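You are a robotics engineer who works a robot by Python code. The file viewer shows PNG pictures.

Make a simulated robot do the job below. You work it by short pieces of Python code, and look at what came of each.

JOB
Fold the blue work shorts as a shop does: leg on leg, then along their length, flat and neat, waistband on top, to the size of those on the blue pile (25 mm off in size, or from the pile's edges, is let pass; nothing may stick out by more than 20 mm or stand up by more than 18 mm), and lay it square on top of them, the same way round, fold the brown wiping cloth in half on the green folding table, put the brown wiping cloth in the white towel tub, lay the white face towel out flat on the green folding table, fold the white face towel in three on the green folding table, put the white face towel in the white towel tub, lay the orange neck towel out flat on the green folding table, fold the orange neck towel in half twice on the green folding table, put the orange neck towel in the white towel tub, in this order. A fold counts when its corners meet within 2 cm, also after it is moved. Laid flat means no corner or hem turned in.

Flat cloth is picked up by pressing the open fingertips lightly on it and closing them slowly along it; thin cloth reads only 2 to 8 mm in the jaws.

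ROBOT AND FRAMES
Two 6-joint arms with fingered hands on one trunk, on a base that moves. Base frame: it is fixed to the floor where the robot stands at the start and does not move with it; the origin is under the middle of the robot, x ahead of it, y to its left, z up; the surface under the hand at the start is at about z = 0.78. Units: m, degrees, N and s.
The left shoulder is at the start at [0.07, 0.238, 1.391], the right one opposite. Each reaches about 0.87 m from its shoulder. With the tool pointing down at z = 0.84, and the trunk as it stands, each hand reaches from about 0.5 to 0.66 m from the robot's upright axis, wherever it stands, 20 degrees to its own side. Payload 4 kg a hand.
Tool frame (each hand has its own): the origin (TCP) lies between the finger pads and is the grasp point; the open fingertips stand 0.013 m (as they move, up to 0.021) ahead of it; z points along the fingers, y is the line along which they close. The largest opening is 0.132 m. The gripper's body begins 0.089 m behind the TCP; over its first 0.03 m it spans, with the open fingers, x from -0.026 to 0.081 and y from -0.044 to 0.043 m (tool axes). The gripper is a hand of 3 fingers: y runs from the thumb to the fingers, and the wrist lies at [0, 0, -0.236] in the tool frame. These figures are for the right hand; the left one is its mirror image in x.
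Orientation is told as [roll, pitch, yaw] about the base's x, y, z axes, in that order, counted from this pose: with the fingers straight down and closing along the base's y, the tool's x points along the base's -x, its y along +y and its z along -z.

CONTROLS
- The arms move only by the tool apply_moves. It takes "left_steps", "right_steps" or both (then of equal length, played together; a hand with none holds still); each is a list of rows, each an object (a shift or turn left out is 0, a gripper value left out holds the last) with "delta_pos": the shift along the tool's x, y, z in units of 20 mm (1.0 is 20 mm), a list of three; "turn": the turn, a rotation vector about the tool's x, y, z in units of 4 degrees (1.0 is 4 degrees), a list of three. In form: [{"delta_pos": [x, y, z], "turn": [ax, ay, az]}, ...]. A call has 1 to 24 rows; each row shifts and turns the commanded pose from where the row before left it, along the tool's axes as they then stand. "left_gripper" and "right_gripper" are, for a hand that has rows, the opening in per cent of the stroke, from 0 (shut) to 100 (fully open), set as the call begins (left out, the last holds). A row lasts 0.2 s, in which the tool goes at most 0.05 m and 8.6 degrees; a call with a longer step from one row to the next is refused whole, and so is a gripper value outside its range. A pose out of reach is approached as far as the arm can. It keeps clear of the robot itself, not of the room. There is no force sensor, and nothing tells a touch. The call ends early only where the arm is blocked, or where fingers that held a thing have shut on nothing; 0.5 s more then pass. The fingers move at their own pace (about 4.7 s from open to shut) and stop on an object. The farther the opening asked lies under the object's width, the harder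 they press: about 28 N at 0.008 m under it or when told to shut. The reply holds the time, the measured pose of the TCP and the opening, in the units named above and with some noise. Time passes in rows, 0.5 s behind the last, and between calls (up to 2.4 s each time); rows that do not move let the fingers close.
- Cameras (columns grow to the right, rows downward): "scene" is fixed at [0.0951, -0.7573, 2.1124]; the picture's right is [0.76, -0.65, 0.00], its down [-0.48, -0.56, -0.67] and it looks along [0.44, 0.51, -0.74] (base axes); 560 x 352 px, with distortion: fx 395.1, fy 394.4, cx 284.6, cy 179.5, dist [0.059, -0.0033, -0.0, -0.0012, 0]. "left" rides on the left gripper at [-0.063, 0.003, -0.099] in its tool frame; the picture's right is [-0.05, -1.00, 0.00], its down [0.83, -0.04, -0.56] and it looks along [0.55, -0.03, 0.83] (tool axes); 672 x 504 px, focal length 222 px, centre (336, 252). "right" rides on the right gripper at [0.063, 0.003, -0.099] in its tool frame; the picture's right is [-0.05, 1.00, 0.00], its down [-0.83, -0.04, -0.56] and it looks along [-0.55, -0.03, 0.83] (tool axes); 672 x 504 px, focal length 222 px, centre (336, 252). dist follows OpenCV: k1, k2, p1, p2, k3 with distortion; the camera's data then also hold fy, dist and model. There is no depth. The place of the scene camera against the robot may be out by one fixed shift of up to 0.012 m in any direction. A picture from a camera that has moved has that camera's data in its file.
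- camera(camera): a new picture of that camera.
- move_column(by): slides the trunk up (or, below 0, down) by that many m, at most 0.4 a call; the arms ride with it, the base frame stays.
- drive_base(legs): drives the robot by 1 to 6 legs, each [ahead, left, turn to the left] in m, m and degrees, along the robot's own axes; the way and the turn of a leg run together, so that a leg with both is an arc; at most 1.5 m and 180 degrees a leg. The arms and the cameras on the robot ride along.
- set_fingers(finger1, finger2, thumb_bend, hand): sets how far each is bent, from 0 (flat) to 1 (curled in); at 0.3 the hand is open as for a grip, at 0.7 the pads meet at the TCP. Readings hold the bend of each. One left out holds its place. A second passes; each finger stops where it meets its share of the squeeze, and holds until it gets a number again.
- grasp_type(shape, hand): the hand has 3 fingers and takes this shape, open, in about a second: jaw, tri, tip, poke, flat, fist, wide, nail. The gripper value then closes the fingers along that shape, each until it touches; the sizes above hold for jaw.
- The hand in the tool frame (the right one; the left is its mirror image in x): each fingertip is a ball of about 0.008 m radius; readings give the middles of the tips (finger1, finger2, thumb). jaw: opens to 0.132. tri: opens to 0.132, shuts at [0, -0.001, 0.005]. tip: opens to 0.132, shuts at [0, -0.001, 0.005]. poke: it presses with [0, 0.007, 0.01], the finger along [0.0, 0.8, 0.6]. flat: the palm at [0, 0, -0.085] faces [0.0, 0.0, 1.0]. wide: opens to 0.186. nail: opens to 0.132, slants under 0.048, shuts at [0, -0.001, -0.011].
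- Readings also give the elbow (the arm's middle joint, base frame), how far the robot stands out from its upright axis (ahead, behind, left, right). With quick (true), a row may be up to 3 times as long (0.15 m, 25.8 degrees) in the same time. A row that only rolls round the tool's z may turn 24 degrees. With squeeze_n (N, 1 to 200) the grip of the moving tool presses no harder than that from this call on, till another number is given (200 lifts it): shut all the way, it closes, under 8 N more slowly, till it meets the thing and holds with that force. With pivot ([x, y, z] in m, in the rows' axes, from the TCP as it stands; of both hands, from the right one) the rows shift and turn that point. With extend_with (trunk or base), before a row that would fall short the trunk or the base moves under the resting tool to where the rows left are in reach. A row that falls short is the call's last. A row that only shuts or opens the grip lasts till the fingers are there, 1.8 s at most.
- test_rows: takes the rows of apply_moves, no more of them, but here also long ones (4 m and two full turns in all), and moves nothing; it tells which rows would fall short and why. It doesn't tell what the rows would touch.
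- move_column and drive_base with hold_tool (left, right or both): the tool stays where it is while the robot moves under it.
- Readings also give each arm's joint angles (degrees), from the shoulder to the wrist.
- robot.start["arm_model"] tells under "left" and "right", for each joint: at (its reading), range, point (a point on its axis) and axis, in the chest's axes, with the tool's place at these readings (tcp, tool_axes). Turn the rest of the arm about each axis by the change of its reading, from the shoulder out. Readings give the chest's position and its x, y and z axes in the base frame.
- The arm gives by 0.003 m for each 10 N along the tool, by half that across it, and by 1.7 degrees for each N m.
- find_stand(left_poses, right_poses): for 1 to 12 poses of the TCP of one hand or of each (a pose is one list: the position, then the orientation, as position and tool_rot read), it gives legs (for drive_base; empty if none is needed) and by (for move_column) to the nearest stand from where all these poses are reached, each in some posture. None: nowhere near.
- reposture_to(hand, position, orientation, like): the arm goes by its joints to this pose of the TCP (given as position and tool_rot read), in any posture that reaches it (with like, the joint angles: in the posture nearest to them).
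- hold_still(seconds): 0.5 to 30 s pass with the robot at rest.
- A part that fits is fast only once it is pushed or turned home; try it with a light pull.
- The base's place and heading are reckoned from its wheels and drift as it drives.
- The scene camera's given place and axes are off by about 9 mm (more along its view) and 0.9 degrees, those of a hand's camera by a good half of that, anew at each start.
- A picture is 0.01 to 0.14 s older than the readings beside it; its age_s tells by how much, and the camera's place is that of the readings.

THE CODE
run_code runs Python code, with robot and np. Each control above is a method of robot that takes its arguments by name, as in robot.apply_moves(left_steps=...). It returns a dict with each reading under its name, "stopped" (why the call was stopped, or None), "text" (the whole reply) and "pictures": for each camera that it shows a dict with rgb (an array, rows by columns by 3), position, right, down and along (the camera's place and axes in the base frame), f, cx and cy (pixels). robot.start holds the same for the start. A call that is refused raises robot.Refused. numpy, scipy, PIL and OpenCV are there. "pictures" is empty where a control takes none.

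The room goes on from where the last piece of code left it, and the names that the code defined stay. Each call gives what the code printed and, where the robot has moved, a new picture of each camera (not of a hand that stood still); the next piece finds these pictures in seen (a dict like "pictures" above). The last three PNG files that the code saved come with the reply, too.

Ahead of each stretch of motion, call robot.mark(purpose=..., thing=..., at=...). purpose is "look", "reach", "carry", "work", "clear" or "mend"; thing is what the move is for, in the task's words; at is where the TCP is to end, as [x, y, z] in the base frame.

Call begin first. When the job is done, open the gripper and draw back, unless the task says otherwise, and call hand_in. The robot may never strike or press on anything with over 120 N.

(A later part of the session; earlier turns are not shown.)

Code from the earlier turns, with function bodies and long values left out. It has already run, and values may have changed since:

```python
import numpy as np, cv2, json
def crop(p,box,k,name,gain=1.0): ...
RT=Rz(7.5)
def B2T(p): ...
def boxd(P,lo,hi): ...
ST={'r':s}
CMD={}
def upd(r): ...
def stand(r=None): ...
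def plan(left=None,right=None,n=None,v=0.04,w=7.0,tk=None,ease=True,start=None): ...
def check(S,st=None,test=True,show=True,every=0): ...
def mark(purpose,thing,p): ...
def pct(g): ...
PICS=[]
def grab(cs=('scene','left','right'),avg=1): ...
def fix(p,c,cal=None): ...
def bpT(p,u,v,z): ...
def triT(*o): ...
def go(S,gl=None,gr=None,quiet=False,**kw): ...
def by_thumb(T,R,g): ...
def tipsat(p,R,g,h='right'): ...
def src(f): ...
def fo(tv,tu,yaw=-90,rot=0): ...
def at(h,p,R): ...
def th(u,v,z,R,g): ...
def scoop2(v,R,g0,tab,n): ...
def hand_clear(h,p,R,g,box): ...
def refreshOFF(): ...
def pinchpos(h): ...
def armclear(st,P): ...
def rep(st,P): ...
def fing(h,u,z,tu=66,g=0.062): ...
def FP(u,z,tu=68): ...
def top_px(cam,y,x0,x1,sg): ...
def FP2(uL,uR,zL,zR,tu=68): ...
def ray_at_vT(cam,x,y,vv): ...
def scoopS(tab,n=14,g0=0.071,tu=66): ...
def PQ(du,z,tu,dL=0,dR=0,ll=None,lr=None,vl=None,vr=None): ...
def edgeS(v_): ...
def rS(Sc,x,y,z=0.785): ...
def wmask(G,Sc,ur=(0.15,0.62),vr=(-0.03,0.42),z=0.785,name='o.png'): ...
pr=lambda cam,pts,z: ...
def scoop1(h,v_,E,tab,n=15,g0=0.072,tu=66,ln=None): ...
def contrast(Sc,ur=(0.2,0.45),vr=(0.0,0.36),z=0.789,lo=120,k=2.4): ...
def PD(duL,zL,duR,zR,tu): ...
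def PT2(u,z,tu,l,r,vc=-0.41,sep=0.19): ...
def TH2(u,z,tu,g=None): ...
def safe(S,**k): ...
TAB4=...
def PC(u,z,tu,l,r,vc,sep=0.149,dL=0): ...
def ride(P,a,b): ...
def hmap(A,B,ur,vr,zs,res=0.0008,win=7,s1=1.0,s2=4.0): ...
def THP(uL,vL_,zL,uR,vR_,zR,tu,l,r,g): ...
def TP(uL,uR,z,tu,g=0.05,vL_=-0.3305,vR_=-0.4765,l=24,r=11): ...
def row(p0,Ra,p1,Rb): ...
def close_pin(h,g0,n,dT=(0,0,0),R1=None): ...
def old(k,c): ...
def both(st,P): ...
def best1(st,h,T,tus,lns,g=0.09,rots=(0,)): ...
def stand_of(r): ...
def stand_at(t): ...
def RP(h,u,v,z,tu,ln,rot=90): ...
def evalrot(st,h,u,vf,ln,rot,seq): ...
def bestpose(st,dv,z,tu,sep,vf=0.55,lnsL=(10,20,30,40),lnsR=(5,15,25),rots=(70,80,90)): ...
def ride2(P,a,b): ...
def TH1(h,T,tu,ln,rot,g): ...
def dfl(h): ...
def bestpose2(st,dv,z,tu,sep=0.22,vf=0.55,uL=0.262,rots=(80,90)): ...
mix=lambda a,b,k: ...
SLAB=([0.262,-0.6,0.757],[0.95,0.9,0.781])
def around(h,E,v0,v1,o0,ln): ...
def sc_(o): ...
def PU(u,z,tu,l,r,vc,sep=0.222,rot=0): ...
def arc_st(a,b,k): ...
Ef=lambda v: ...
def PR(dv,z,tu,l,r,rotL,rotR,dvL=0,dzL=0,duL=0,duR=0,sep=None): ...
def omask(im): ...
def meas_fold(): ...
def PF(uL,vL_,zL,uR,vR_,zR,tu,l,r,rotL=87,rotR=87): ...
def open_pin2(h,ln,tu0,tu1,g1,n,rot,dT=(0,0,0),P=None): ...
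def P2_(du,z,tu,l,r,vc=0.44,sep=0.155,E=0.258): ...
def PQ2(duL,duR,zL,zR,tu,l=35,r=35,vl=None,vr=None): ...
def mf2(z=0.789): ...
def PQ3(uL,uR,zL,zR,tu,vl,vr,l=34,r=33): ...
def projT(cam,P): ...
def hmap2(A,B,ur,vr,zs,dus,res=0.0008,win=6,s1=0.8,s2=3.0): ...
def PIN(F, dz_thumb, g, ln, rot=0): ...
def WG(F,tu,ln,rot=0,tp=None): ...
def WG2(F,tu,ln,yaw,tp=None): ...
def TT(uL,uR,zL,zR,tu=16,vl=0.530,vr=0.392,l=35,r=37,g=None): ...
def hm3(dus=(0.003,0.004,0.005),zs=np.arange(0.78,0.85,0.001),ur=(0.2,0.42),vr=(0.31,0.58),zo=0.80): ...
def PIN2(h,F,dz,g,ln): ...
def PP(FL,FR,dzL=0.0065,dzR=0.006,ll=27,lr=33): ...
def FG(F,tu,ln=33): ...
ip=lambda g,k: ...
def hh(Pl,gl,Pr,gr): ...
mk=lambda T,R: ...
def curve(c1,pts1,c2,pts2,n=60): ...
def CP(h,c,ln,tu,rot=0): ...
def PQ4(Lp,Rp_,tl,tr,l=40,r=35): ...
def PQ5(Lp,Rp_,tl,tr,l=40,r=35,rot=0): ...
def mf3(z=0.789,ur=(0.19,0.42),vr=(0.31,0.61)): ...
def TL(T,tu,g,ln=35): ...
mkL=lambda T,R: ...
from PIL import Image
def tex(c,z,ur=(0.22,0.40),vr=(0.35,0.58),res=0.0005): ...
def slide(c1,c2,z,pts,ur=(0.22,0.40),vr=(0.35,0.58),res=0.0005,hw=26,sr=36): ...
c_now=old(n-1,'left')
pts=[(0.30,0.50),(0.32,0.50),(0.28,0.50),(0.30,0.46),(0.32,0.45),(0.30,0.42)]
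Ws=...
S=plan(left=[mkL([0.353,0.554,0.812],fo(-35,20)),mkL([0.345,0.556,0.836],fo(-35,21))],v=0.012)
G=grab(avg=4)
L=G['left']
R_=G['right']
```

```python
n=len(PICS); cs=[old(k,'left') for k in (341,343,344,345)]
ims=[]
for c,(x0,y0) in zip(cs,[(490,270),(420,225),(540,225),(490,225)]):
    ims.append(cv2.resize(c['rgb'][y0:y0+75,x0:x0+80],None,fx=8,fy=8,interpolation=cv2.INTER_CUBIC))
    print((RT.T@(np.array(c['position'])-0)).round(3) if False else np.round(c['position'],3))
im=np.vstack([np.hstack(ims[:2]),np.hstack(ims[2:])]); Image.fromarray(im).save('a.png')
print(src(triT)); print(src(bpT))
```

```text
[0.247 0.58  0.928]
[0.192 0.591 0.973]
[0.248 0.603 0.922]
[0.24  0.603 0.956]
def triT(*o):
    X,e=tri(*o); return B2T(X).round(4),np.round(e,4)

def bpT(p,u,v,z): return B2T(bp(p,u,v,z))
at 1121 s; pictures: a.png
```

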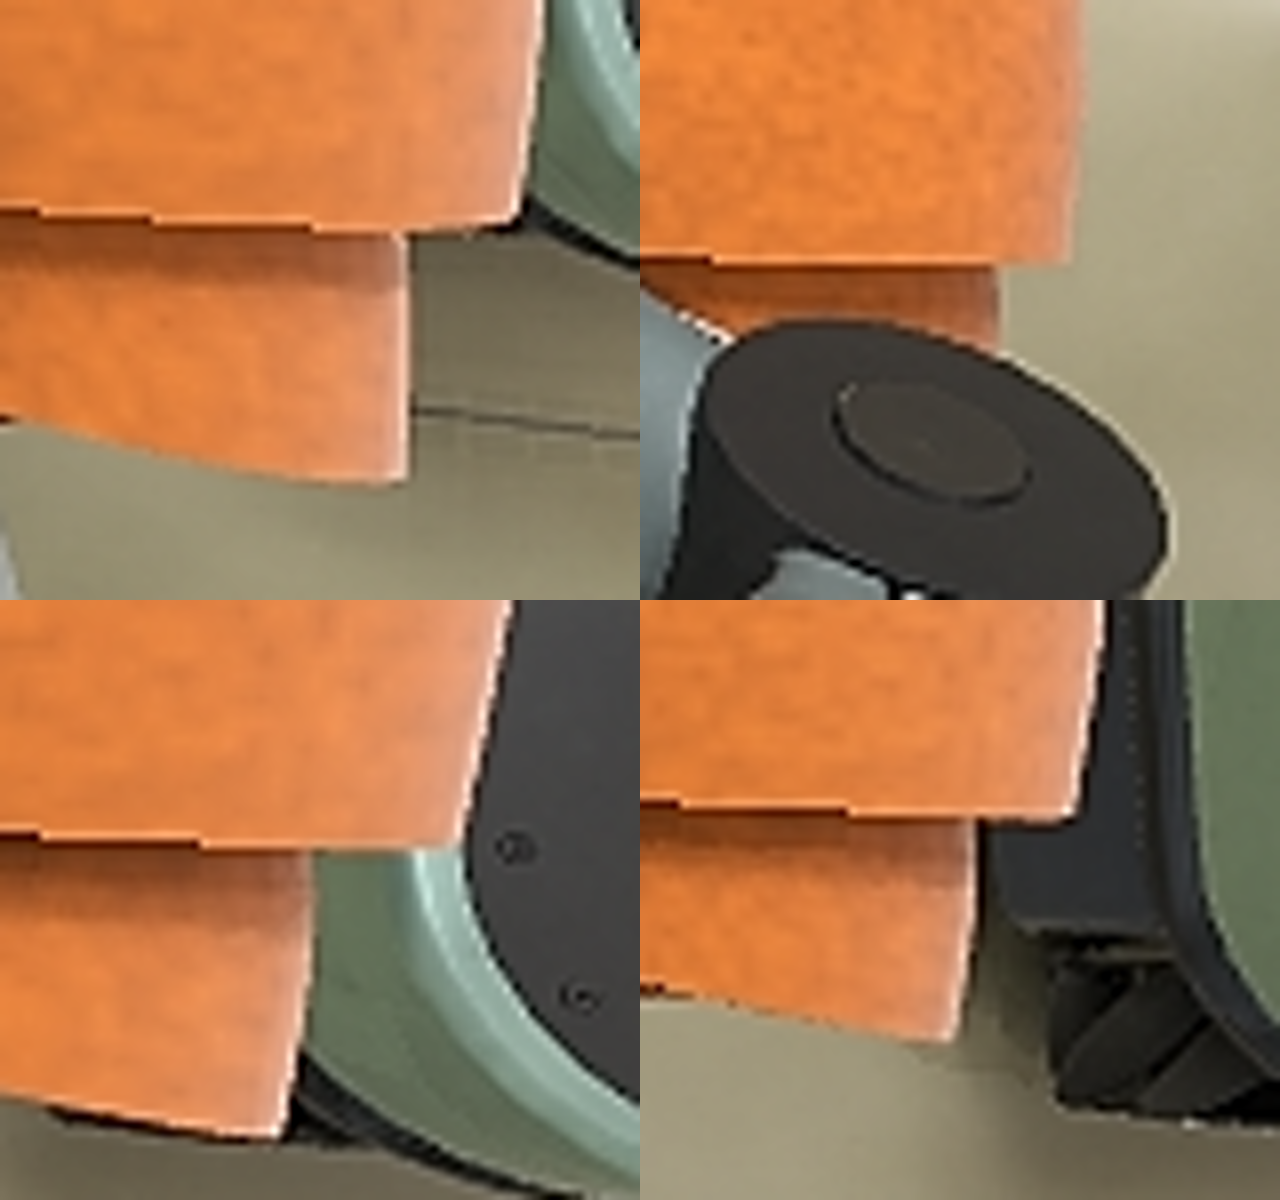

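```python
print('edge',pr(old(344,'left'),[(502,292),(499,330),(496,400)],0.781), pr(R_,[(228,335),(230,420),(232,495)],0.781))
c1,c2=old(343,'left'),old(345,'left')
print('outer tip',triT((c1,474,257.5),(c2,544,252)),'inner',triT((old(344,'left'),575,291),(c2,529,280)))
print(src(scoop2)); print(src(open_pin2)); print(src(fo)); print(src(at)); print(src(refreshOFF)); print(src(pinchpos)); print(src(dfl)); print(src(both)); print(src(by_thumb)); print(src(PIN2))
```

```text
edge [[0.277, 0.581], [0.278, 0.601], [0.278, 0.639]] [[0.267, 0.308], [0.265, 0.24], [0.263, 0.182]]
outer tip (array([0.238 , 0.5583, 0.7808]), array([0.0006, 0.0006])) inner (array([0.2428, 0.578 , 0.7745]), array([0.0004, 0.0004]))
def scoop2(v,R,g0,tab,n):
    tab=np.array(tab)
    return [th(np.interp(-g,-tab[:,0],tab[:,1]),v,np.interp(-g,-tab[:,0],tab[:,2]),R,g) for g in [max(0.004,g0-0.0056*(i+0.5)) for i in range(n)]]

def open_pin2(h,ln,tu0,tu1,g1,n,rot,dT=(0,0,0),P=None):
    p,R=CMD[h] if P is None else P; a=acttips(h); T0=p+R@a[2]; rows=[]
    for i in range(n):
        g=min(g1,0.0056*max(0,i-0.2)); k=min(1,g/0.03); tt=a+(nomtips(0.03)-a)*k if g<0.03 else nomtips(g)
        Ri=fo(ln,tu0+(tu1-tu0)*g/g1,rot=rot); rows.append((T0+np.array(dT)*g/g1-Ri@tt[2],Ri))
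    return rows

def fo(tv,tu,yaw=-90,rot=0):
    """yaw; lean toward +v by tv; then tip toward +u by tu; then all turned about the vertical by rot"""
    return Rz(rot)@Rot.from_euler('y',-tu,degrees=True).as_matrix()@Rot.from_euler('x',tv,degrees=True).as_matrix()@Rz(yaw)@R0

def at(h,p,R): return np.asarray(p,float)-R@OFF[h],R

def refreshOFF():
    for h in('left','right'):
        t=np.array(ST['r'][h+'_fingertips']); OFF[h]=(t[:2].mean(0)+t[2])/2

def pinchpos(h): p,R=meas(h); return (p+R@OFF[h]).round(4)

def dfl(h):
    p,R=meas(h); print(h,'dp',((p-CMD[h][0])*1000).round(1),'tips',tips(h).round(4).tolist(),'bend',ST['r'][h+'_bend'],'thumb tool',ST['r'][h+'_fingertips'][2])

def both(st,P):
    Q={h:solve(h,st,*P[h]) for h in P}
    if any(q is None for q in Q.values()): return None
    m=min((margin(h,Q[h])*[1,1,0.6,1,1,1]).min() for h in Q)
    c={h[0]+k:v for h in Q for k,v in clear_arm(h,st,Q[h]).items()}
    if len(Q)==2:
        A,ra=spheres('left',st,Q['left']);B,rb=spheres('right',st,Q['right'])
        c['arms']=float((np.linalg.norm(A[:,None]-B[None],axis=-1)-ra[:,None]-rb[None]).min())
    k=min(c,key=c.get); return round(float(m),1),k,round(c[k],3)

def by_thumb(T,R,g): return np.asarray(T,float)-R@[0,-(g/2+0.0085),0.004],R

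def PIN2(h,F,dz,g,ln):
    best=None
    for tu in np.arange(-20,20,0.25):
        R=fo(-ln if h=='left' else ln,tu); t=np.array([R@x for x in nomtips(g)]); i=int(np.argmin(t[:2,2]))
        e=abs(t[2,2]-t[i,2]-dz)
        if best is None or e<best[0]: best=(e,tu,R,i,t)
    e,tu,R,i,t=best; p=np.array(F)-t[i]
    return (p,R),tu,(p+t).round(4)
at 1121 s; pictures: none, as the robot has not moved
```

```python
EL=0.273; vL=0.535; g_=0.088; LL=35
WL=[TH1('left',[0.27,0.55,0.845],30,35,0,0.06),TH1('left',[0.19,0.543,0.805],46,35,0,0.085),TH1('left',[0.195,0.538,0.745],61,35,0,g_),TH1('left',[EL-0.04,vL,0.731],66,LL,0,g_)]
S=plan(left=WL,v=0.028); safe(S)
CLOTH=([0.232,0.33,0.755],[0.38,0.585,0.806])
gs=[min(0.088,0.04+0.0056*i) for i in range(len(S['left']))]
print([round(float(boxd(tipsat(*P,g),*CLOTH).min())-0.008,3) for P,g in zip(S['left'],gs)])
print([round(hand_clear('left',*P,g,SLAB),3) for P,g in zip(S['left'],gs)], hh(S['left'][-1],g_,CMD['right'],0.06))
Sx=scoop1('left',vL,EL,TAB4,n=18,g0=0.088); gs=[max(0.004,0.088-0.0056*(i+0.5)) for i in range(18)]
bx=([EL,-1,0.757],[1,1,0.781])
for P,g in zip(Sx,gs): print(round(g,3),tipsat(*P,g).round(3).tolist(),round(hand_clear('left',*P,g,bx),4))
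for tu in (30,15,5,0,-5,-10,-15):
    print(tu,both(stand(),{'left':at('left',[0.31,0.535,0.82],fo(-35,tu)),'right':CMD['right']}))
```

```text
rows 14 tight: {'left j2': (6.843, 13)}
every row is in reach
[0.021, 0.026, 0.03, 0.032, 0.028, 0.019, 0.024, 0.032, 0.033, 0.03, 0.019, 0.013, 0.01, 0.009]
[0.054, 0.059, 0.064, 0.065, 0.063, 0.066, 0.074, 0.078, 0.073, 0.066, 0.055, 0.048, 0.043, 0.037] 0.14
0.085 [[0.322, 0.544, 0.823], [0.31, 0.525, 0.828], [0.274, 0.535, 0.733]] 0.0125
0.08 [[0.318, 0.544, 0.822], [0.305, 0.525, 0.828], [0.272, 0.535, 0.738]] 0.0102
0.074 [[0.314, 0.544, 0.822], [0.301, 0.525, 0.828], [0.27, 0.535, 0.743]] 0.0091
0.068 [[0.308, 0.544, 0.822], [0.295, 0.525, 0.828], [0.266, 0.535, 0.748]] 0.0105
0.063 [[0.302, 0.544, 0.822], [0.29, 0.525, 0.828], [0.263, 0.535, 0.753]] 0.0134
0.057 [[0.299, 0.544, 0.823], [0.286, 0.525, 0.829], [0.262, 0.535, 0.76]] 0.0146
0.052 [[0.296, 0.544, 0.825], [0.283, 0.525, 0.83], [0.261, 0.535, 0.766]] 0.0152
0.046 [[0.293, 0.544, 0.827], [0.281, 0.525, 0.833], [0.261, 0.535, 0.774]] 0.0153
0.04 [[0.291, 0.544, 0.83], [0.278, 0.525, 0.835], [0.261, 0.535, 0.781]] 0.0153
0.035 [[0.291, 0.544, 0.83], [0.278, 0.525, 0.836], [0.263, 0.535, 0.787]] 0.0145
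0.029 [[0.291, 0.544, 0.83], [0.278, 0.525, 0.836], [0.265, 0.535, 0.792]] 0.0145
0.024 [[0.291, 0.544, 0.827], [0.278, 0.525, 0.833], [0.268, 0.535, 0.794]] 0.0132
0.018 [[0.291, 0.544, 0.824], [0.278, 0.525, 0.83], [0.27, 0.535, 0.796]] 0.0123
0.012 [[0.289, 0.544, 0.82], [0.277, 0.525, 0.825], [0.271, 0.535, 0.797]] 0.0121
0.007 [[0.288, 0.544, 0.815], [0.275, 0.525, 0.821], [0.272, 0.535, 0.798]] 0.012
0.004 [[0.287, 0.544, 0.813], [0.275, 0.525, 0.819], [0.272, 0.535, 0.798]] 0.0119
0.004 [[0.287, 0.544, 0.813], [0.275, 0.525, 0.819], [0.272, 0.535, 0.798]] 0.0119
0.004 [[0.287, 0.544, 0.813], [0.275, 0.525, 0.819], [0.272, 0.535, 0.798]] 0.0119
30 (5.7, 'lleftwall', 0.102)
15 (8.5, 'lleftwall', 0.102)
5 (8.5, 'lleftwall', 0.102)
0 (8.5, 'lleftwall', 0.102)
-5 (8.5, 'lleftwall', 0.102)
-10 (7.9, 'lleftwall', 0.101)
-15 None
at 1121 s; pictures: scene
```

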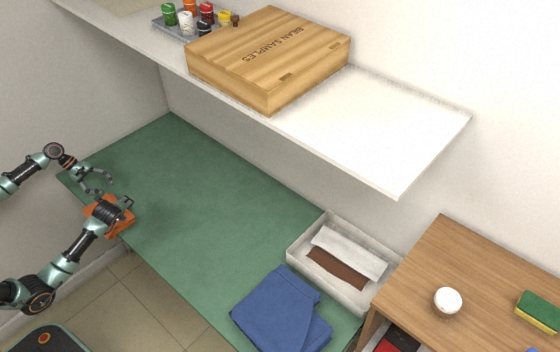

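```python
mark('mend','orange neck towel: even out the plies',S['left'][-1][0])
go(S,gl=pct(g_),quiet=True); dfl('left')
G=grab(avg=3); L=G['left']; R_=G['right']
crop(L,(200,130,440,340),4.5,'a.png',gain=1.2)
```

```text
left dp [-0.3  0.2  0.2] tips [[0.2697, 0.525, 0.8292], [0.2822, 0.5449, 0.8237], [0.2327, 0.5348, 0.7306]] bend [0.44, 0.44, 0.45] thumb tool [-0.0002, -0.0531, 0.0045]
at 1124 s; pictures: scene, left, a.png
```

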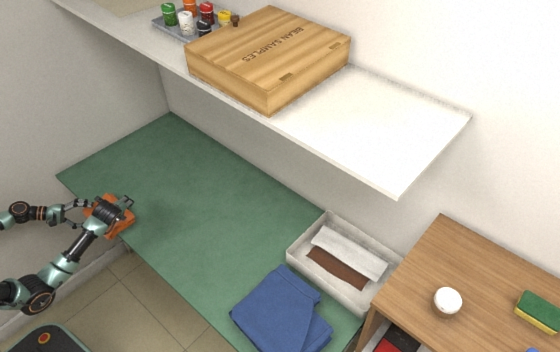

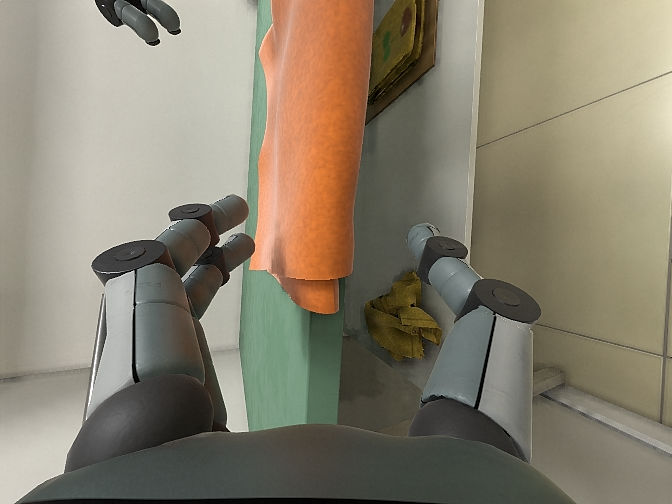

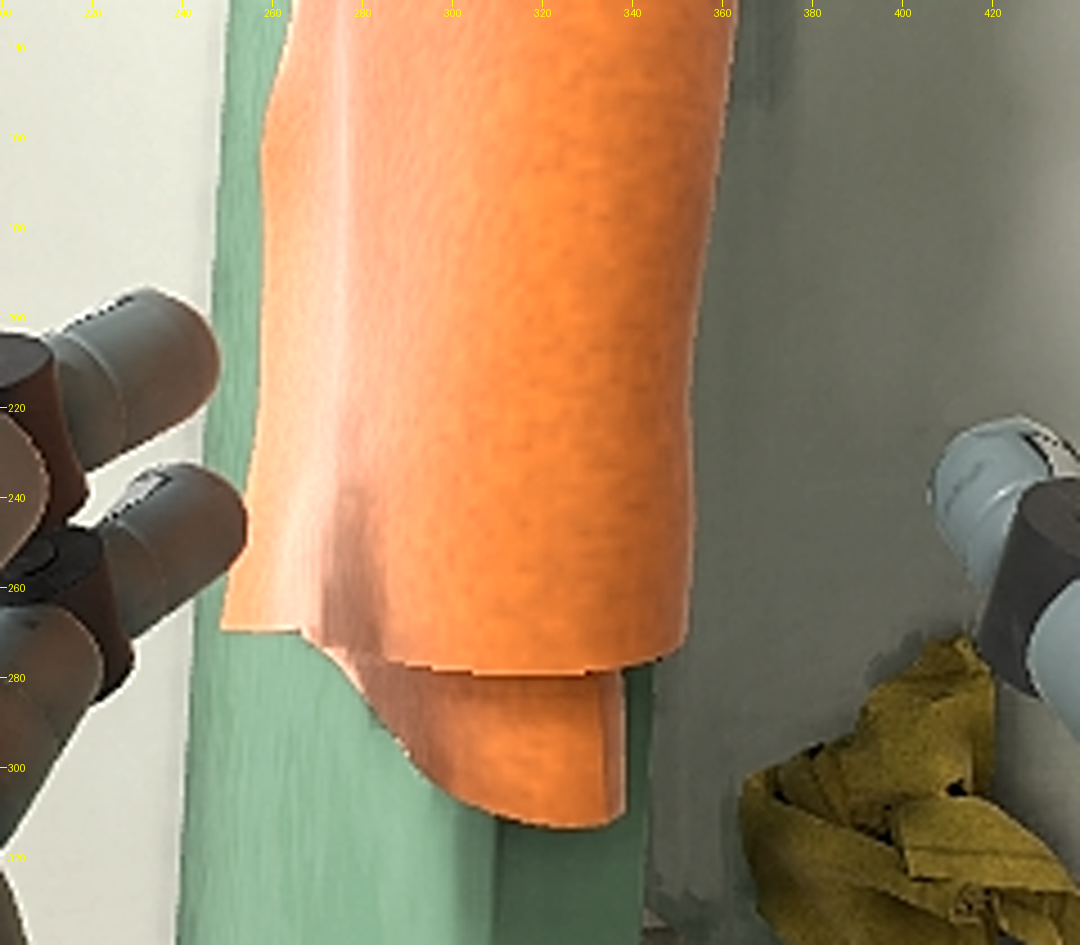

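```python
print('bottom',pr(L,[(344.5,290),(342,350),(338.5,420)],0.757),'top',pr(L,[(309.5,320),(308,400)],0.78), B2T(np.array(L['position'])).round(3))
TAB5=np.array([[0.088,-0.002,0.731],[0.074,-0.004,0.742],[0.062,-0.0105,0.753],[0.05,-0.012,0.766],[0.04,-0.0125,0.779],[0.03,-0.011,0.788],[0.018,-0.008,0.793],[0.004,-0.007,0.795]])
```

```text
bottom [[0.275, 0.57], [0.275, 0.61], [0.276, 0.657]] top [[0.278, 0.589], [0.274, 0.637]] [0.143 0.547 0.829]
at 1124 s; pictures: none, as the robot has not moved
```

```python
EL=0.274
S0=plan(left=[th(EL-0.004,vL,0.730,fo(-LL,66),g_)],n=4)
S={'left':scoop1('left',vL,EL,TAB5,n=18,g0=0.088)}
safe({'left':S0['left']+S['left']})
go(S0,quiet=True)
r=go(S,gl=0,squeeze_n=10); refreshOFF(); dfl('left'); print(pinchpos('left'))
G=grab(avg=3); L=G['left']; R_=G['right']
crop(L,(220,130,440,340),4.5,'a.png',gain=1.2); crop(R_,(130,0,380,130),4.5,'b.png',gain=1.5)
```

```text
rows 22 tight: {'left j2': (6.498, 14)}
every row is in reach
left at [0.2679 0.5368 0.8071] off cmd mm [-0.4 -0.5  1.2] gap 0.0016 bend [0.68, 0.68, 0.69] q [-1.9, -3.6, 0.0, 89.8, 60.4, -44.6, -57.9]
right at [0.3228 0.3693 0.8752] off cmd mm [-0.7 -0.4 -0.1] gap 0.0602 bend [0.52, 0.52, 0.52] q [21.3, -1.2, 0.0, 91.1, 31.0, -85.4, 2.2]
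stand [-0.296  0.426  4.2    1.249] clock 1128.8 stopped None
left dp [-0.4 -0.5  1.2] tips [[0.2707, 0.5233, 0.8174], [0.2831, 0.5426, 0.812], [0.2659, 0.5344, 0.7938]] bend [0.68, 0.68, 0.69] thumb tool [0.0001, -0.0129, 0.0044]
[0.2714 0.5337 0.8043]
at 1129 s; pictures: scene, left, a.png, b.png
```

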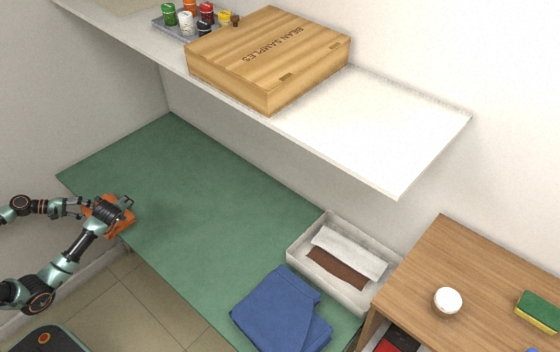

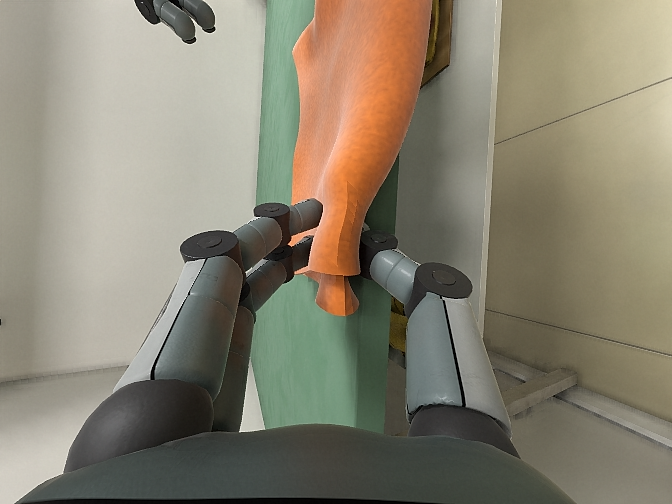

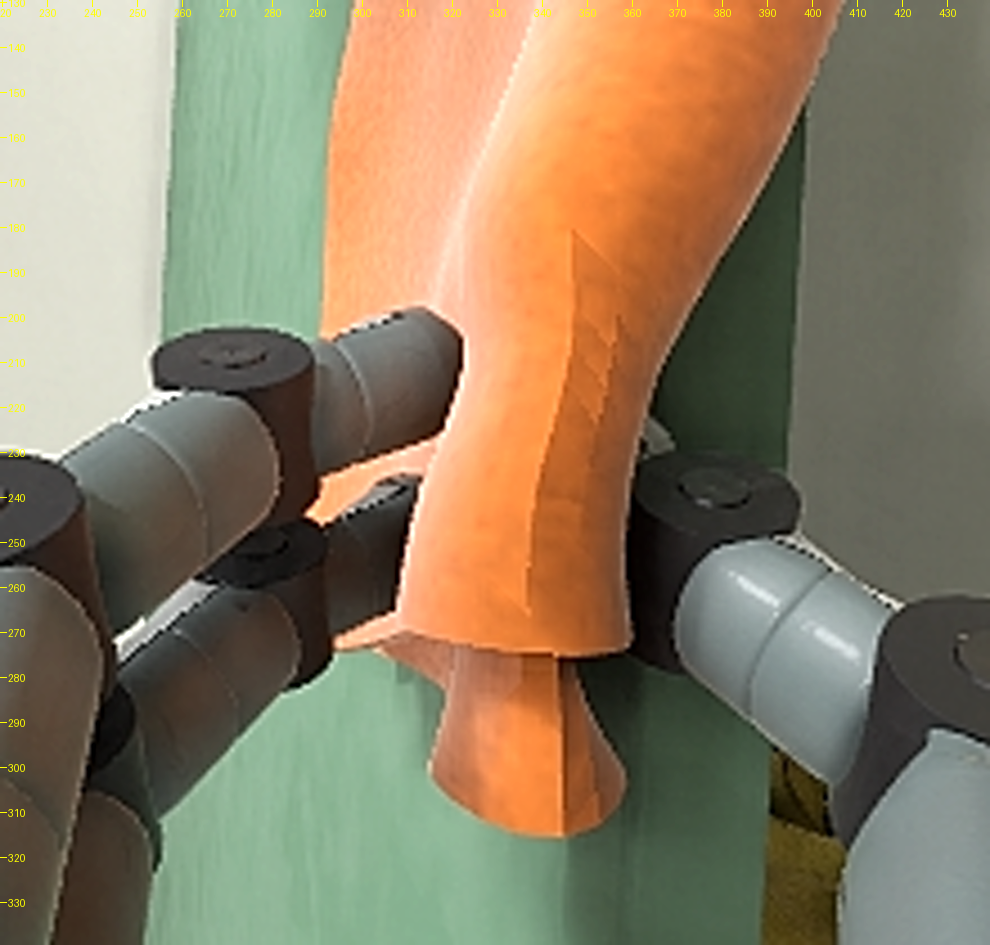

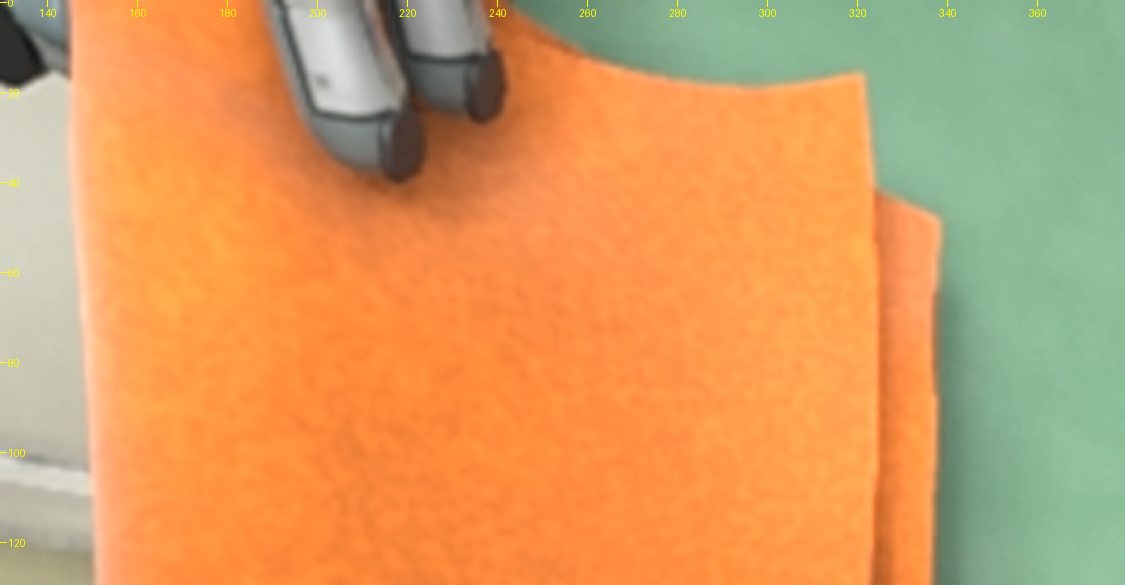

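```python
PLq=lambda u,z,tu,v=0.534:at('left',[u,v,z],fo(-35,tu))
S=plan(left=[PLq(0.274,0.811,52),PLq(0.278,0.817,36),PLq(0.283,0.822,20)],w=5.0); safe(S)
print([tipsat(*P,0.003)[:,2].round(3).tolist() for P in S['left'][::3]])
go(S,quiet=True); dfl('left'); print(pinchpos('left'))
G=grab(avg=3); L=G['left']; R_=G['right']
crop(L,(200,150,400,330),5,'a.png',gain=1.2); crop(R_,(130,0,380,130),4.5,'b.png',gain=1.5)
```

```text
rows 13 tight: {'left j2': (5.51, 10)}
every row is in reach
[[0.81, 0.816, 0.797], [0.814, 0.822, 0.803], [0.817, 0.827, 0.81], [0.819, 0.831, 0.817], [0.819, 0.832, 0.82]]
left dp [-0.3  0.2  0.7] tips [[0.2912, 0.5248, 0.8336], [0.2954, 0.5437, 0.8202], [0.2707, 0.5339, 0.8183]] bend [0.69, 0.69, 0.69] thumb tool [-0.0003, -0.0139, 0.0056]
[0.2827 0.5342 0.8227]
at 1132 s; pictures: scene, left, a.png, b.png
```

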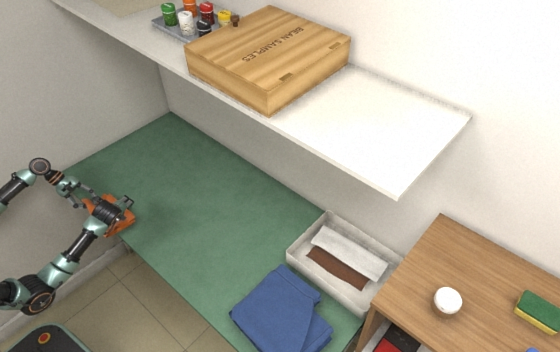

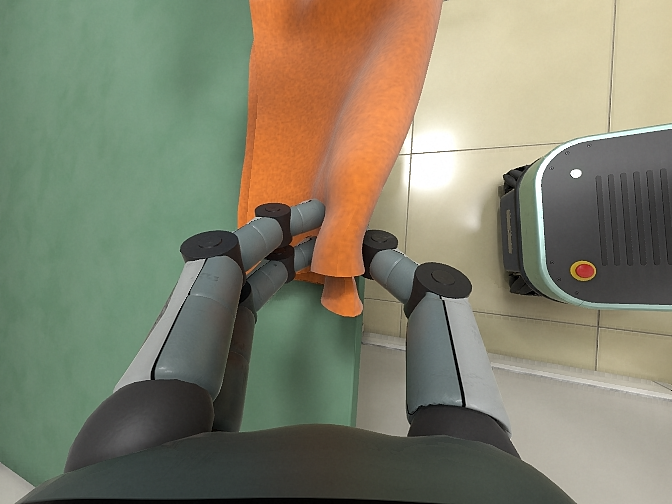

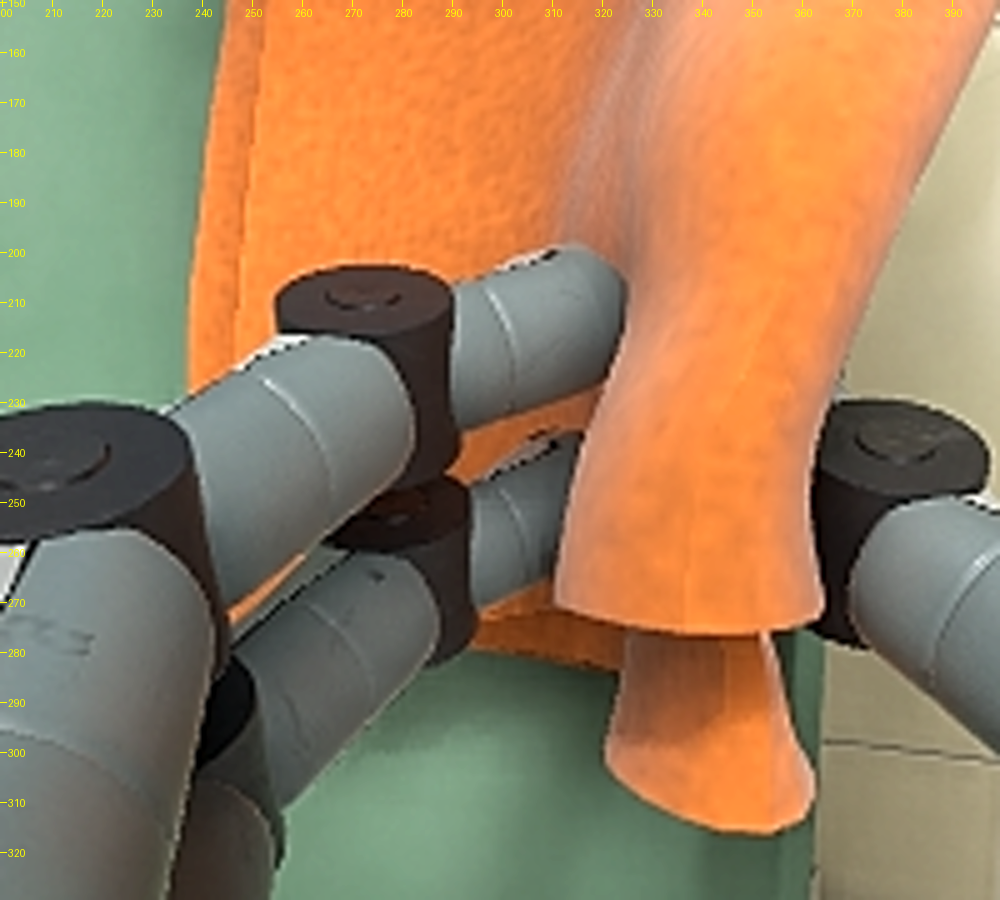

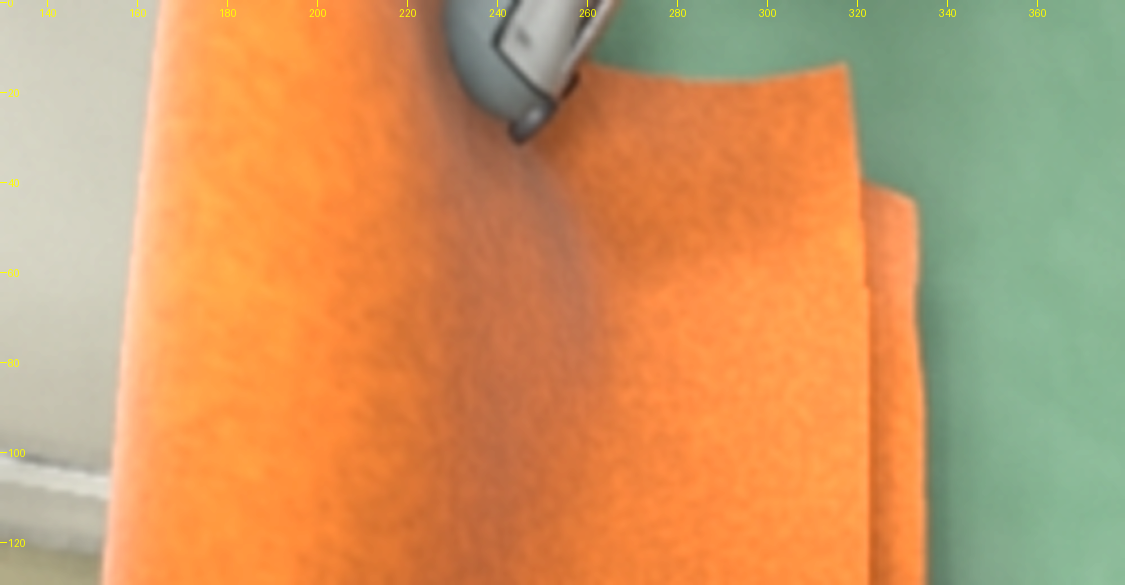

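```python
S=plan(left=[PLq(0.290,0.826,9),PLq(0.297,0.829,-2)],w=5.0); safe(S)
go(S,quiet=True); dfl('left'); print(pinchpos('left'))
G=grab(avg=4); L=G['left']; R_=G['right']
crop(L,(170,120,400,330),4.5,'a.png',gain=1.2); crop(R_,(130,0,380,130),4.5,'b.png',gain=1.5)
```

```text
rows 6 tight: {'left j2': (6.575, 0)}
every row is in reach
left dp [-0.6 -0.2  1.2] tips [[0.3083, 0.5244, 0.8372], [0.3072, 0.5434, 0.8232], [0.2836, 0.5335, 0.8307]] bend [0.69, 0.69, 0.69] thumb tool [-0.0003, -0.0139, 0.0056]
[0.2963 0.5338 0.8302]
at 1134 s; pictures: scene, left, a.png, b.png
```

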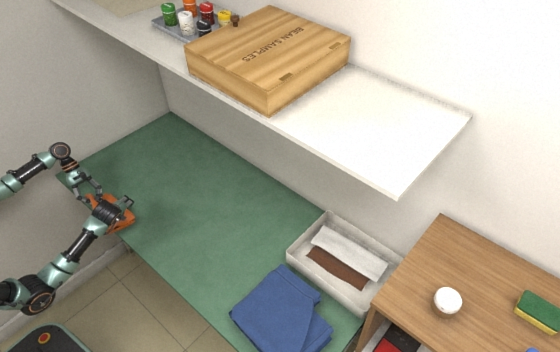

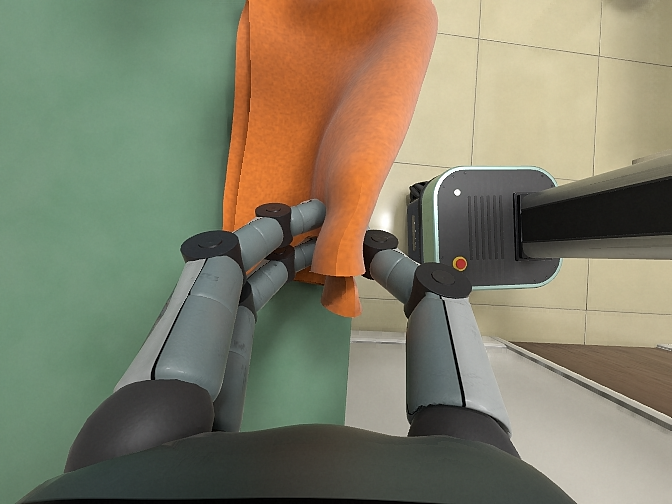

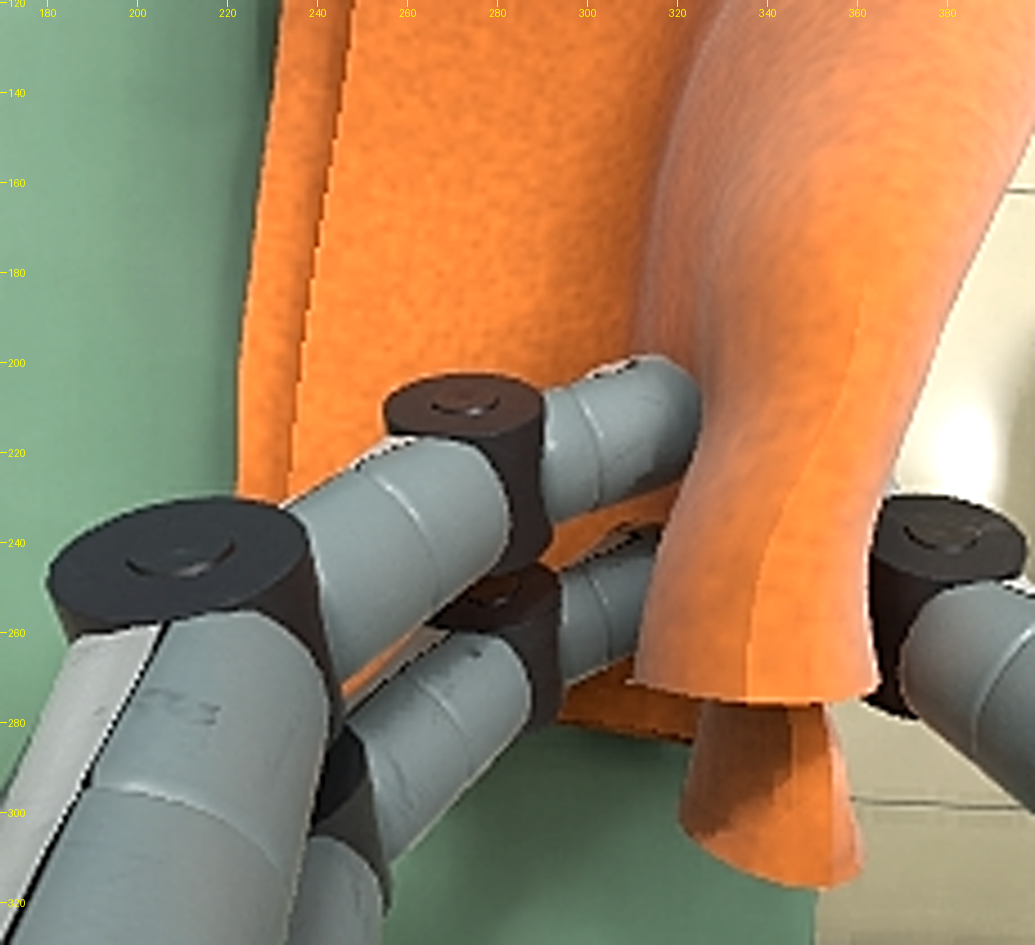

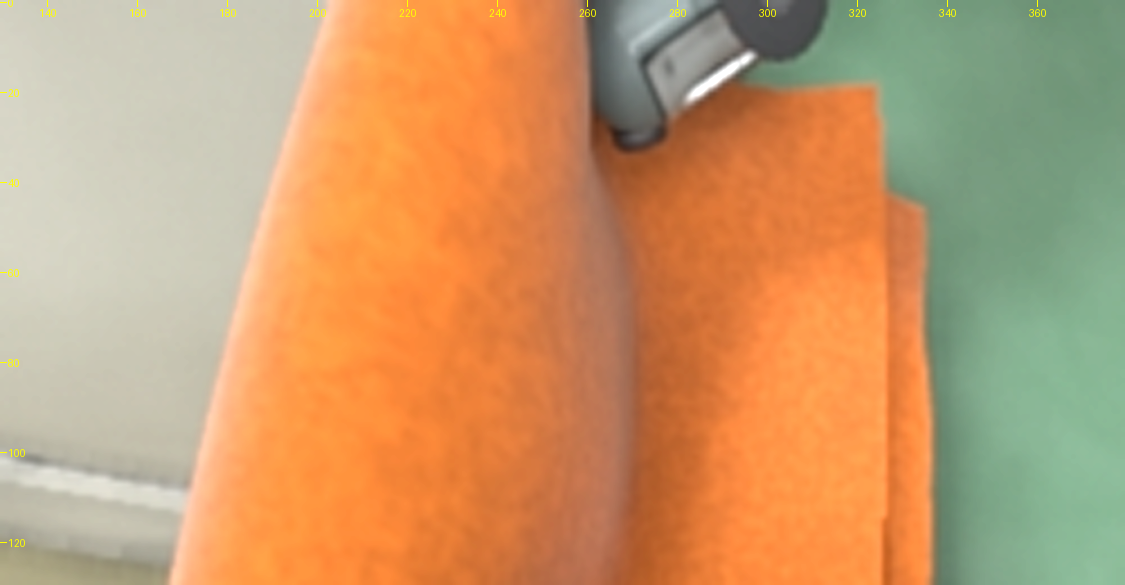

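```python
Rr0=R_
r=upd(robot.set_fingers(hand='left',finger2=0.47)); dfl('left')
a=np.array(ST['r']['left_fingertips'])
for ln,tu in((35,-9),(40,-9),(40,-6)):
    R=fo(-ln,tu); p=np.array([0.343,0.547,0.8025])-R@a[1]; print(ln,tu,(p+a@R.T).round(4).tolist(),both(stand(),{'left':(p,R),'right':CMD['right']}))
G=grab(avg=3); L=G['left']; R_=G['right']
crop(L,(170,120,400,330),4.5,'a.png',gain=1.2); crop(R_,(130,0,380,130),4.5,'b.png',gain=1.5)
```

```text
left dp [-0.9 -0.5  0.8] tips [[0.3081, 0.5241, 0.8368], [0.3264, 0.5431, 0.821], [0.2872, 0.5338, 0.8308]] bend [0.69, 0.57, 0.7] thumb tool [-0.0002, -0.0101, 0.0047]
35 -9 [[0.3267, 0.5281, 0.8205], [0.343, 0.547, 0.8025], [0.3052, 0.5378, 0.817]] (3.8, 'lleftwall', 0.099)
40 -9 [[0.327, 0.5295, 0.822], [0.343, 0.547, 0.8025], [0.3053, 0.5385, 0.8178]] None
40 -6 [[0.326, 0.5295, 0.8212], [0.343, 0.547, 0.8025], [0.3046, 0.5385, 0.8158]] (8.5, 'lleftwall', 0.086)
at 1135 s; pictures: scene, left, a.png, b.png
```

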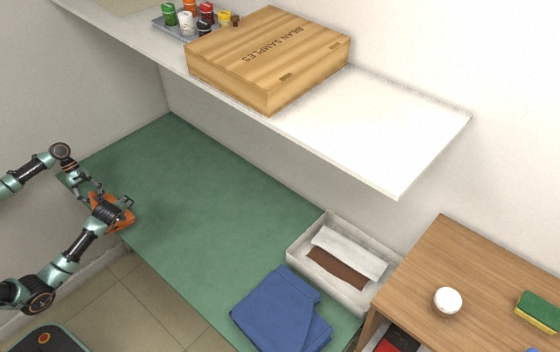

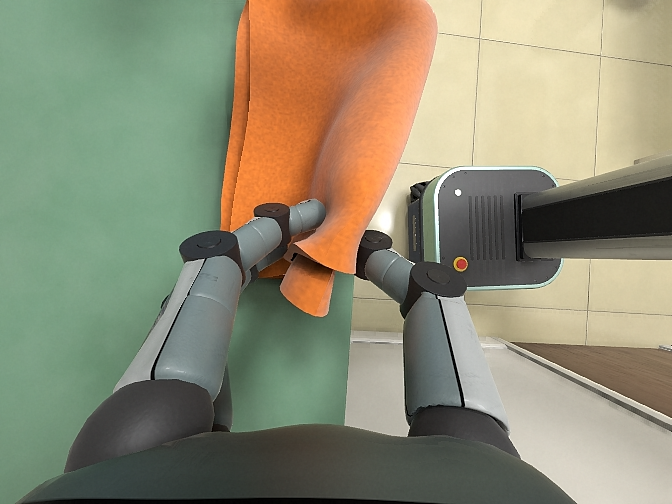

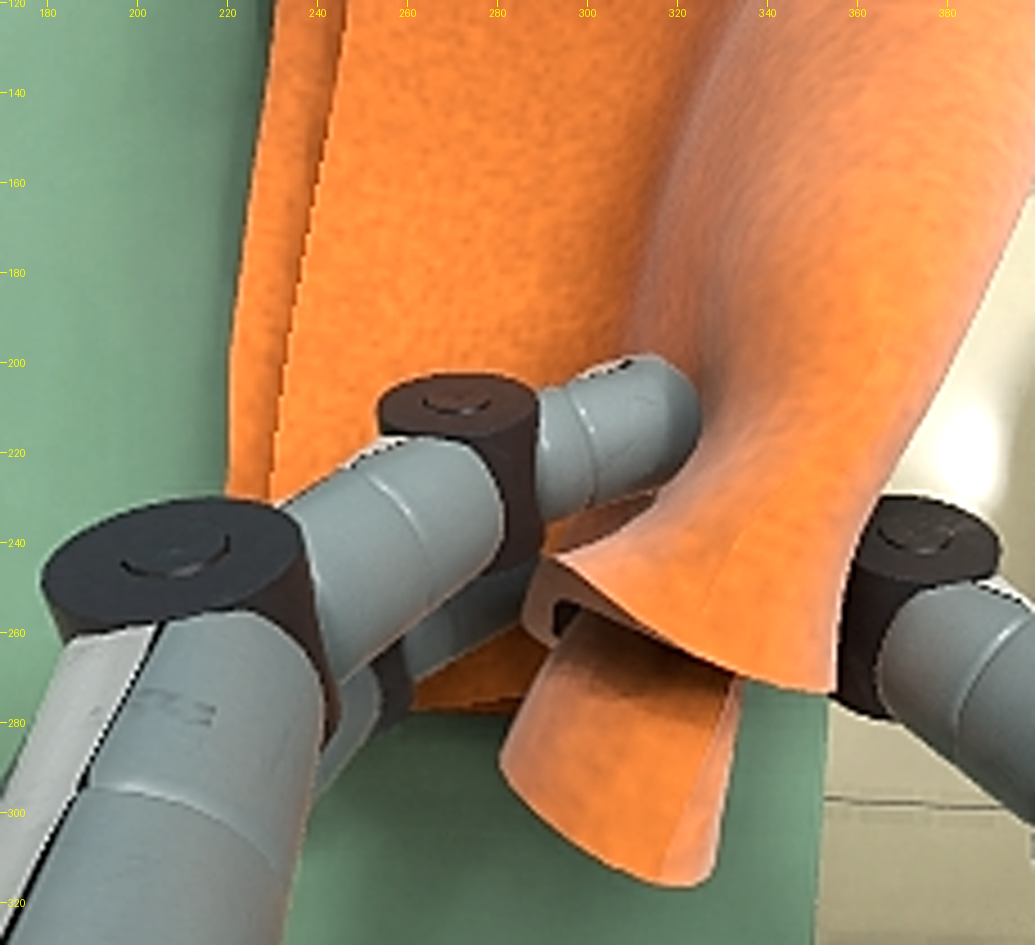

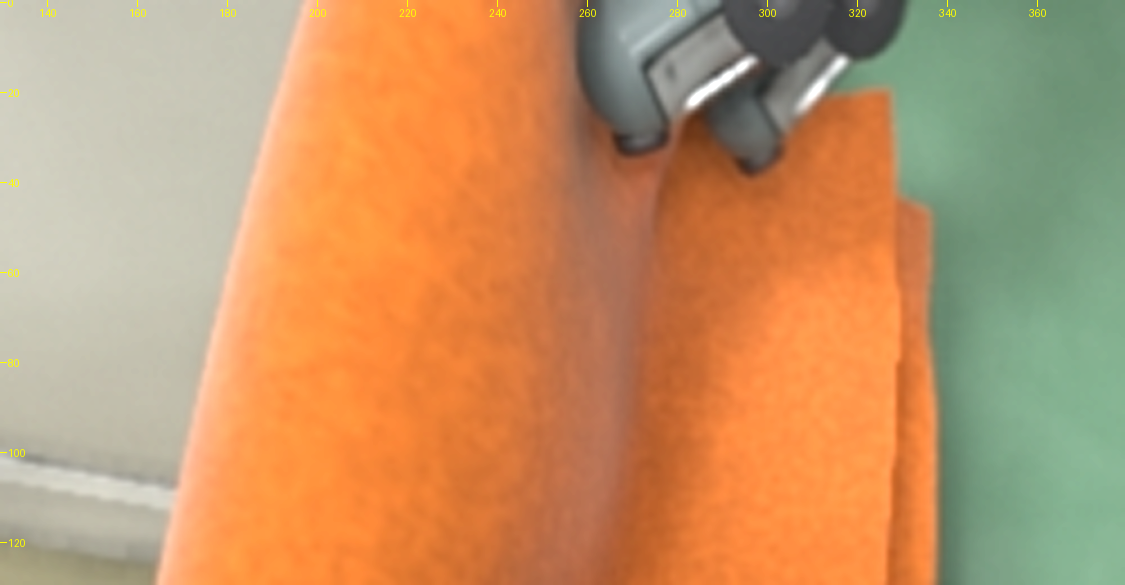

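```python
a=np.array(ST['r']['left_fingertips']); a[1]=[a[1][0],0.048,0.0045]
for ln,tu in((38,-6),(38,-8)):
    R=fo(-ln,tu); p=np.array([0.345,0.545,0.8025])-R@a[1]; print(ln,tu,(p+a@R.T).round(4).tolist(),both(stand(),{'left':(p,R),'right':CMD['right']}))
R=fo(-38,-7); p=np.array([0.344,0.545,0.8025])-R@a[1]
S=plan(left=[(p+[0,0,0.008],fo(-37,-6))],n=4); safe(S); go(S,quiet=True); dfl('left')
G=grab(avg=3); L=G['left']; R_=G['right']
crop(L,(170,120,400,330),4.5,'a.png',gain=1.2); crop(R_,(130,0,380,130),4.5,'b.png',gain=1.5)
```

```text
38 -6 [[0.3093, 0.5258, 0.8211], [0.345, 0.545, 0.8025], [0.288, 0.5351, 0.816]] (8.5, 'lleftwall', 0.096)
38 -8 [[0.31, 0.5258, 0.8223], [0.345, 0.545, 0.8025], [0.2885, 0.5351, 0.818]] (8.5, 'lleftwall', 0.096)
rows 4 tight: {}
every row is in reach
left dp [-0.2  0.1  1.4] tips [[0.3084, 0.5258, 0.831], [0.3418, 0.5451, 0.8124], [0.2871, 0.5353, 0.8261]] bend [0.69, 0.47, 0.7] thumb tool [-0.0002, -0.0101, 0.0047]
at 1137 s; pictures: scene, left, a.png, b.png
```

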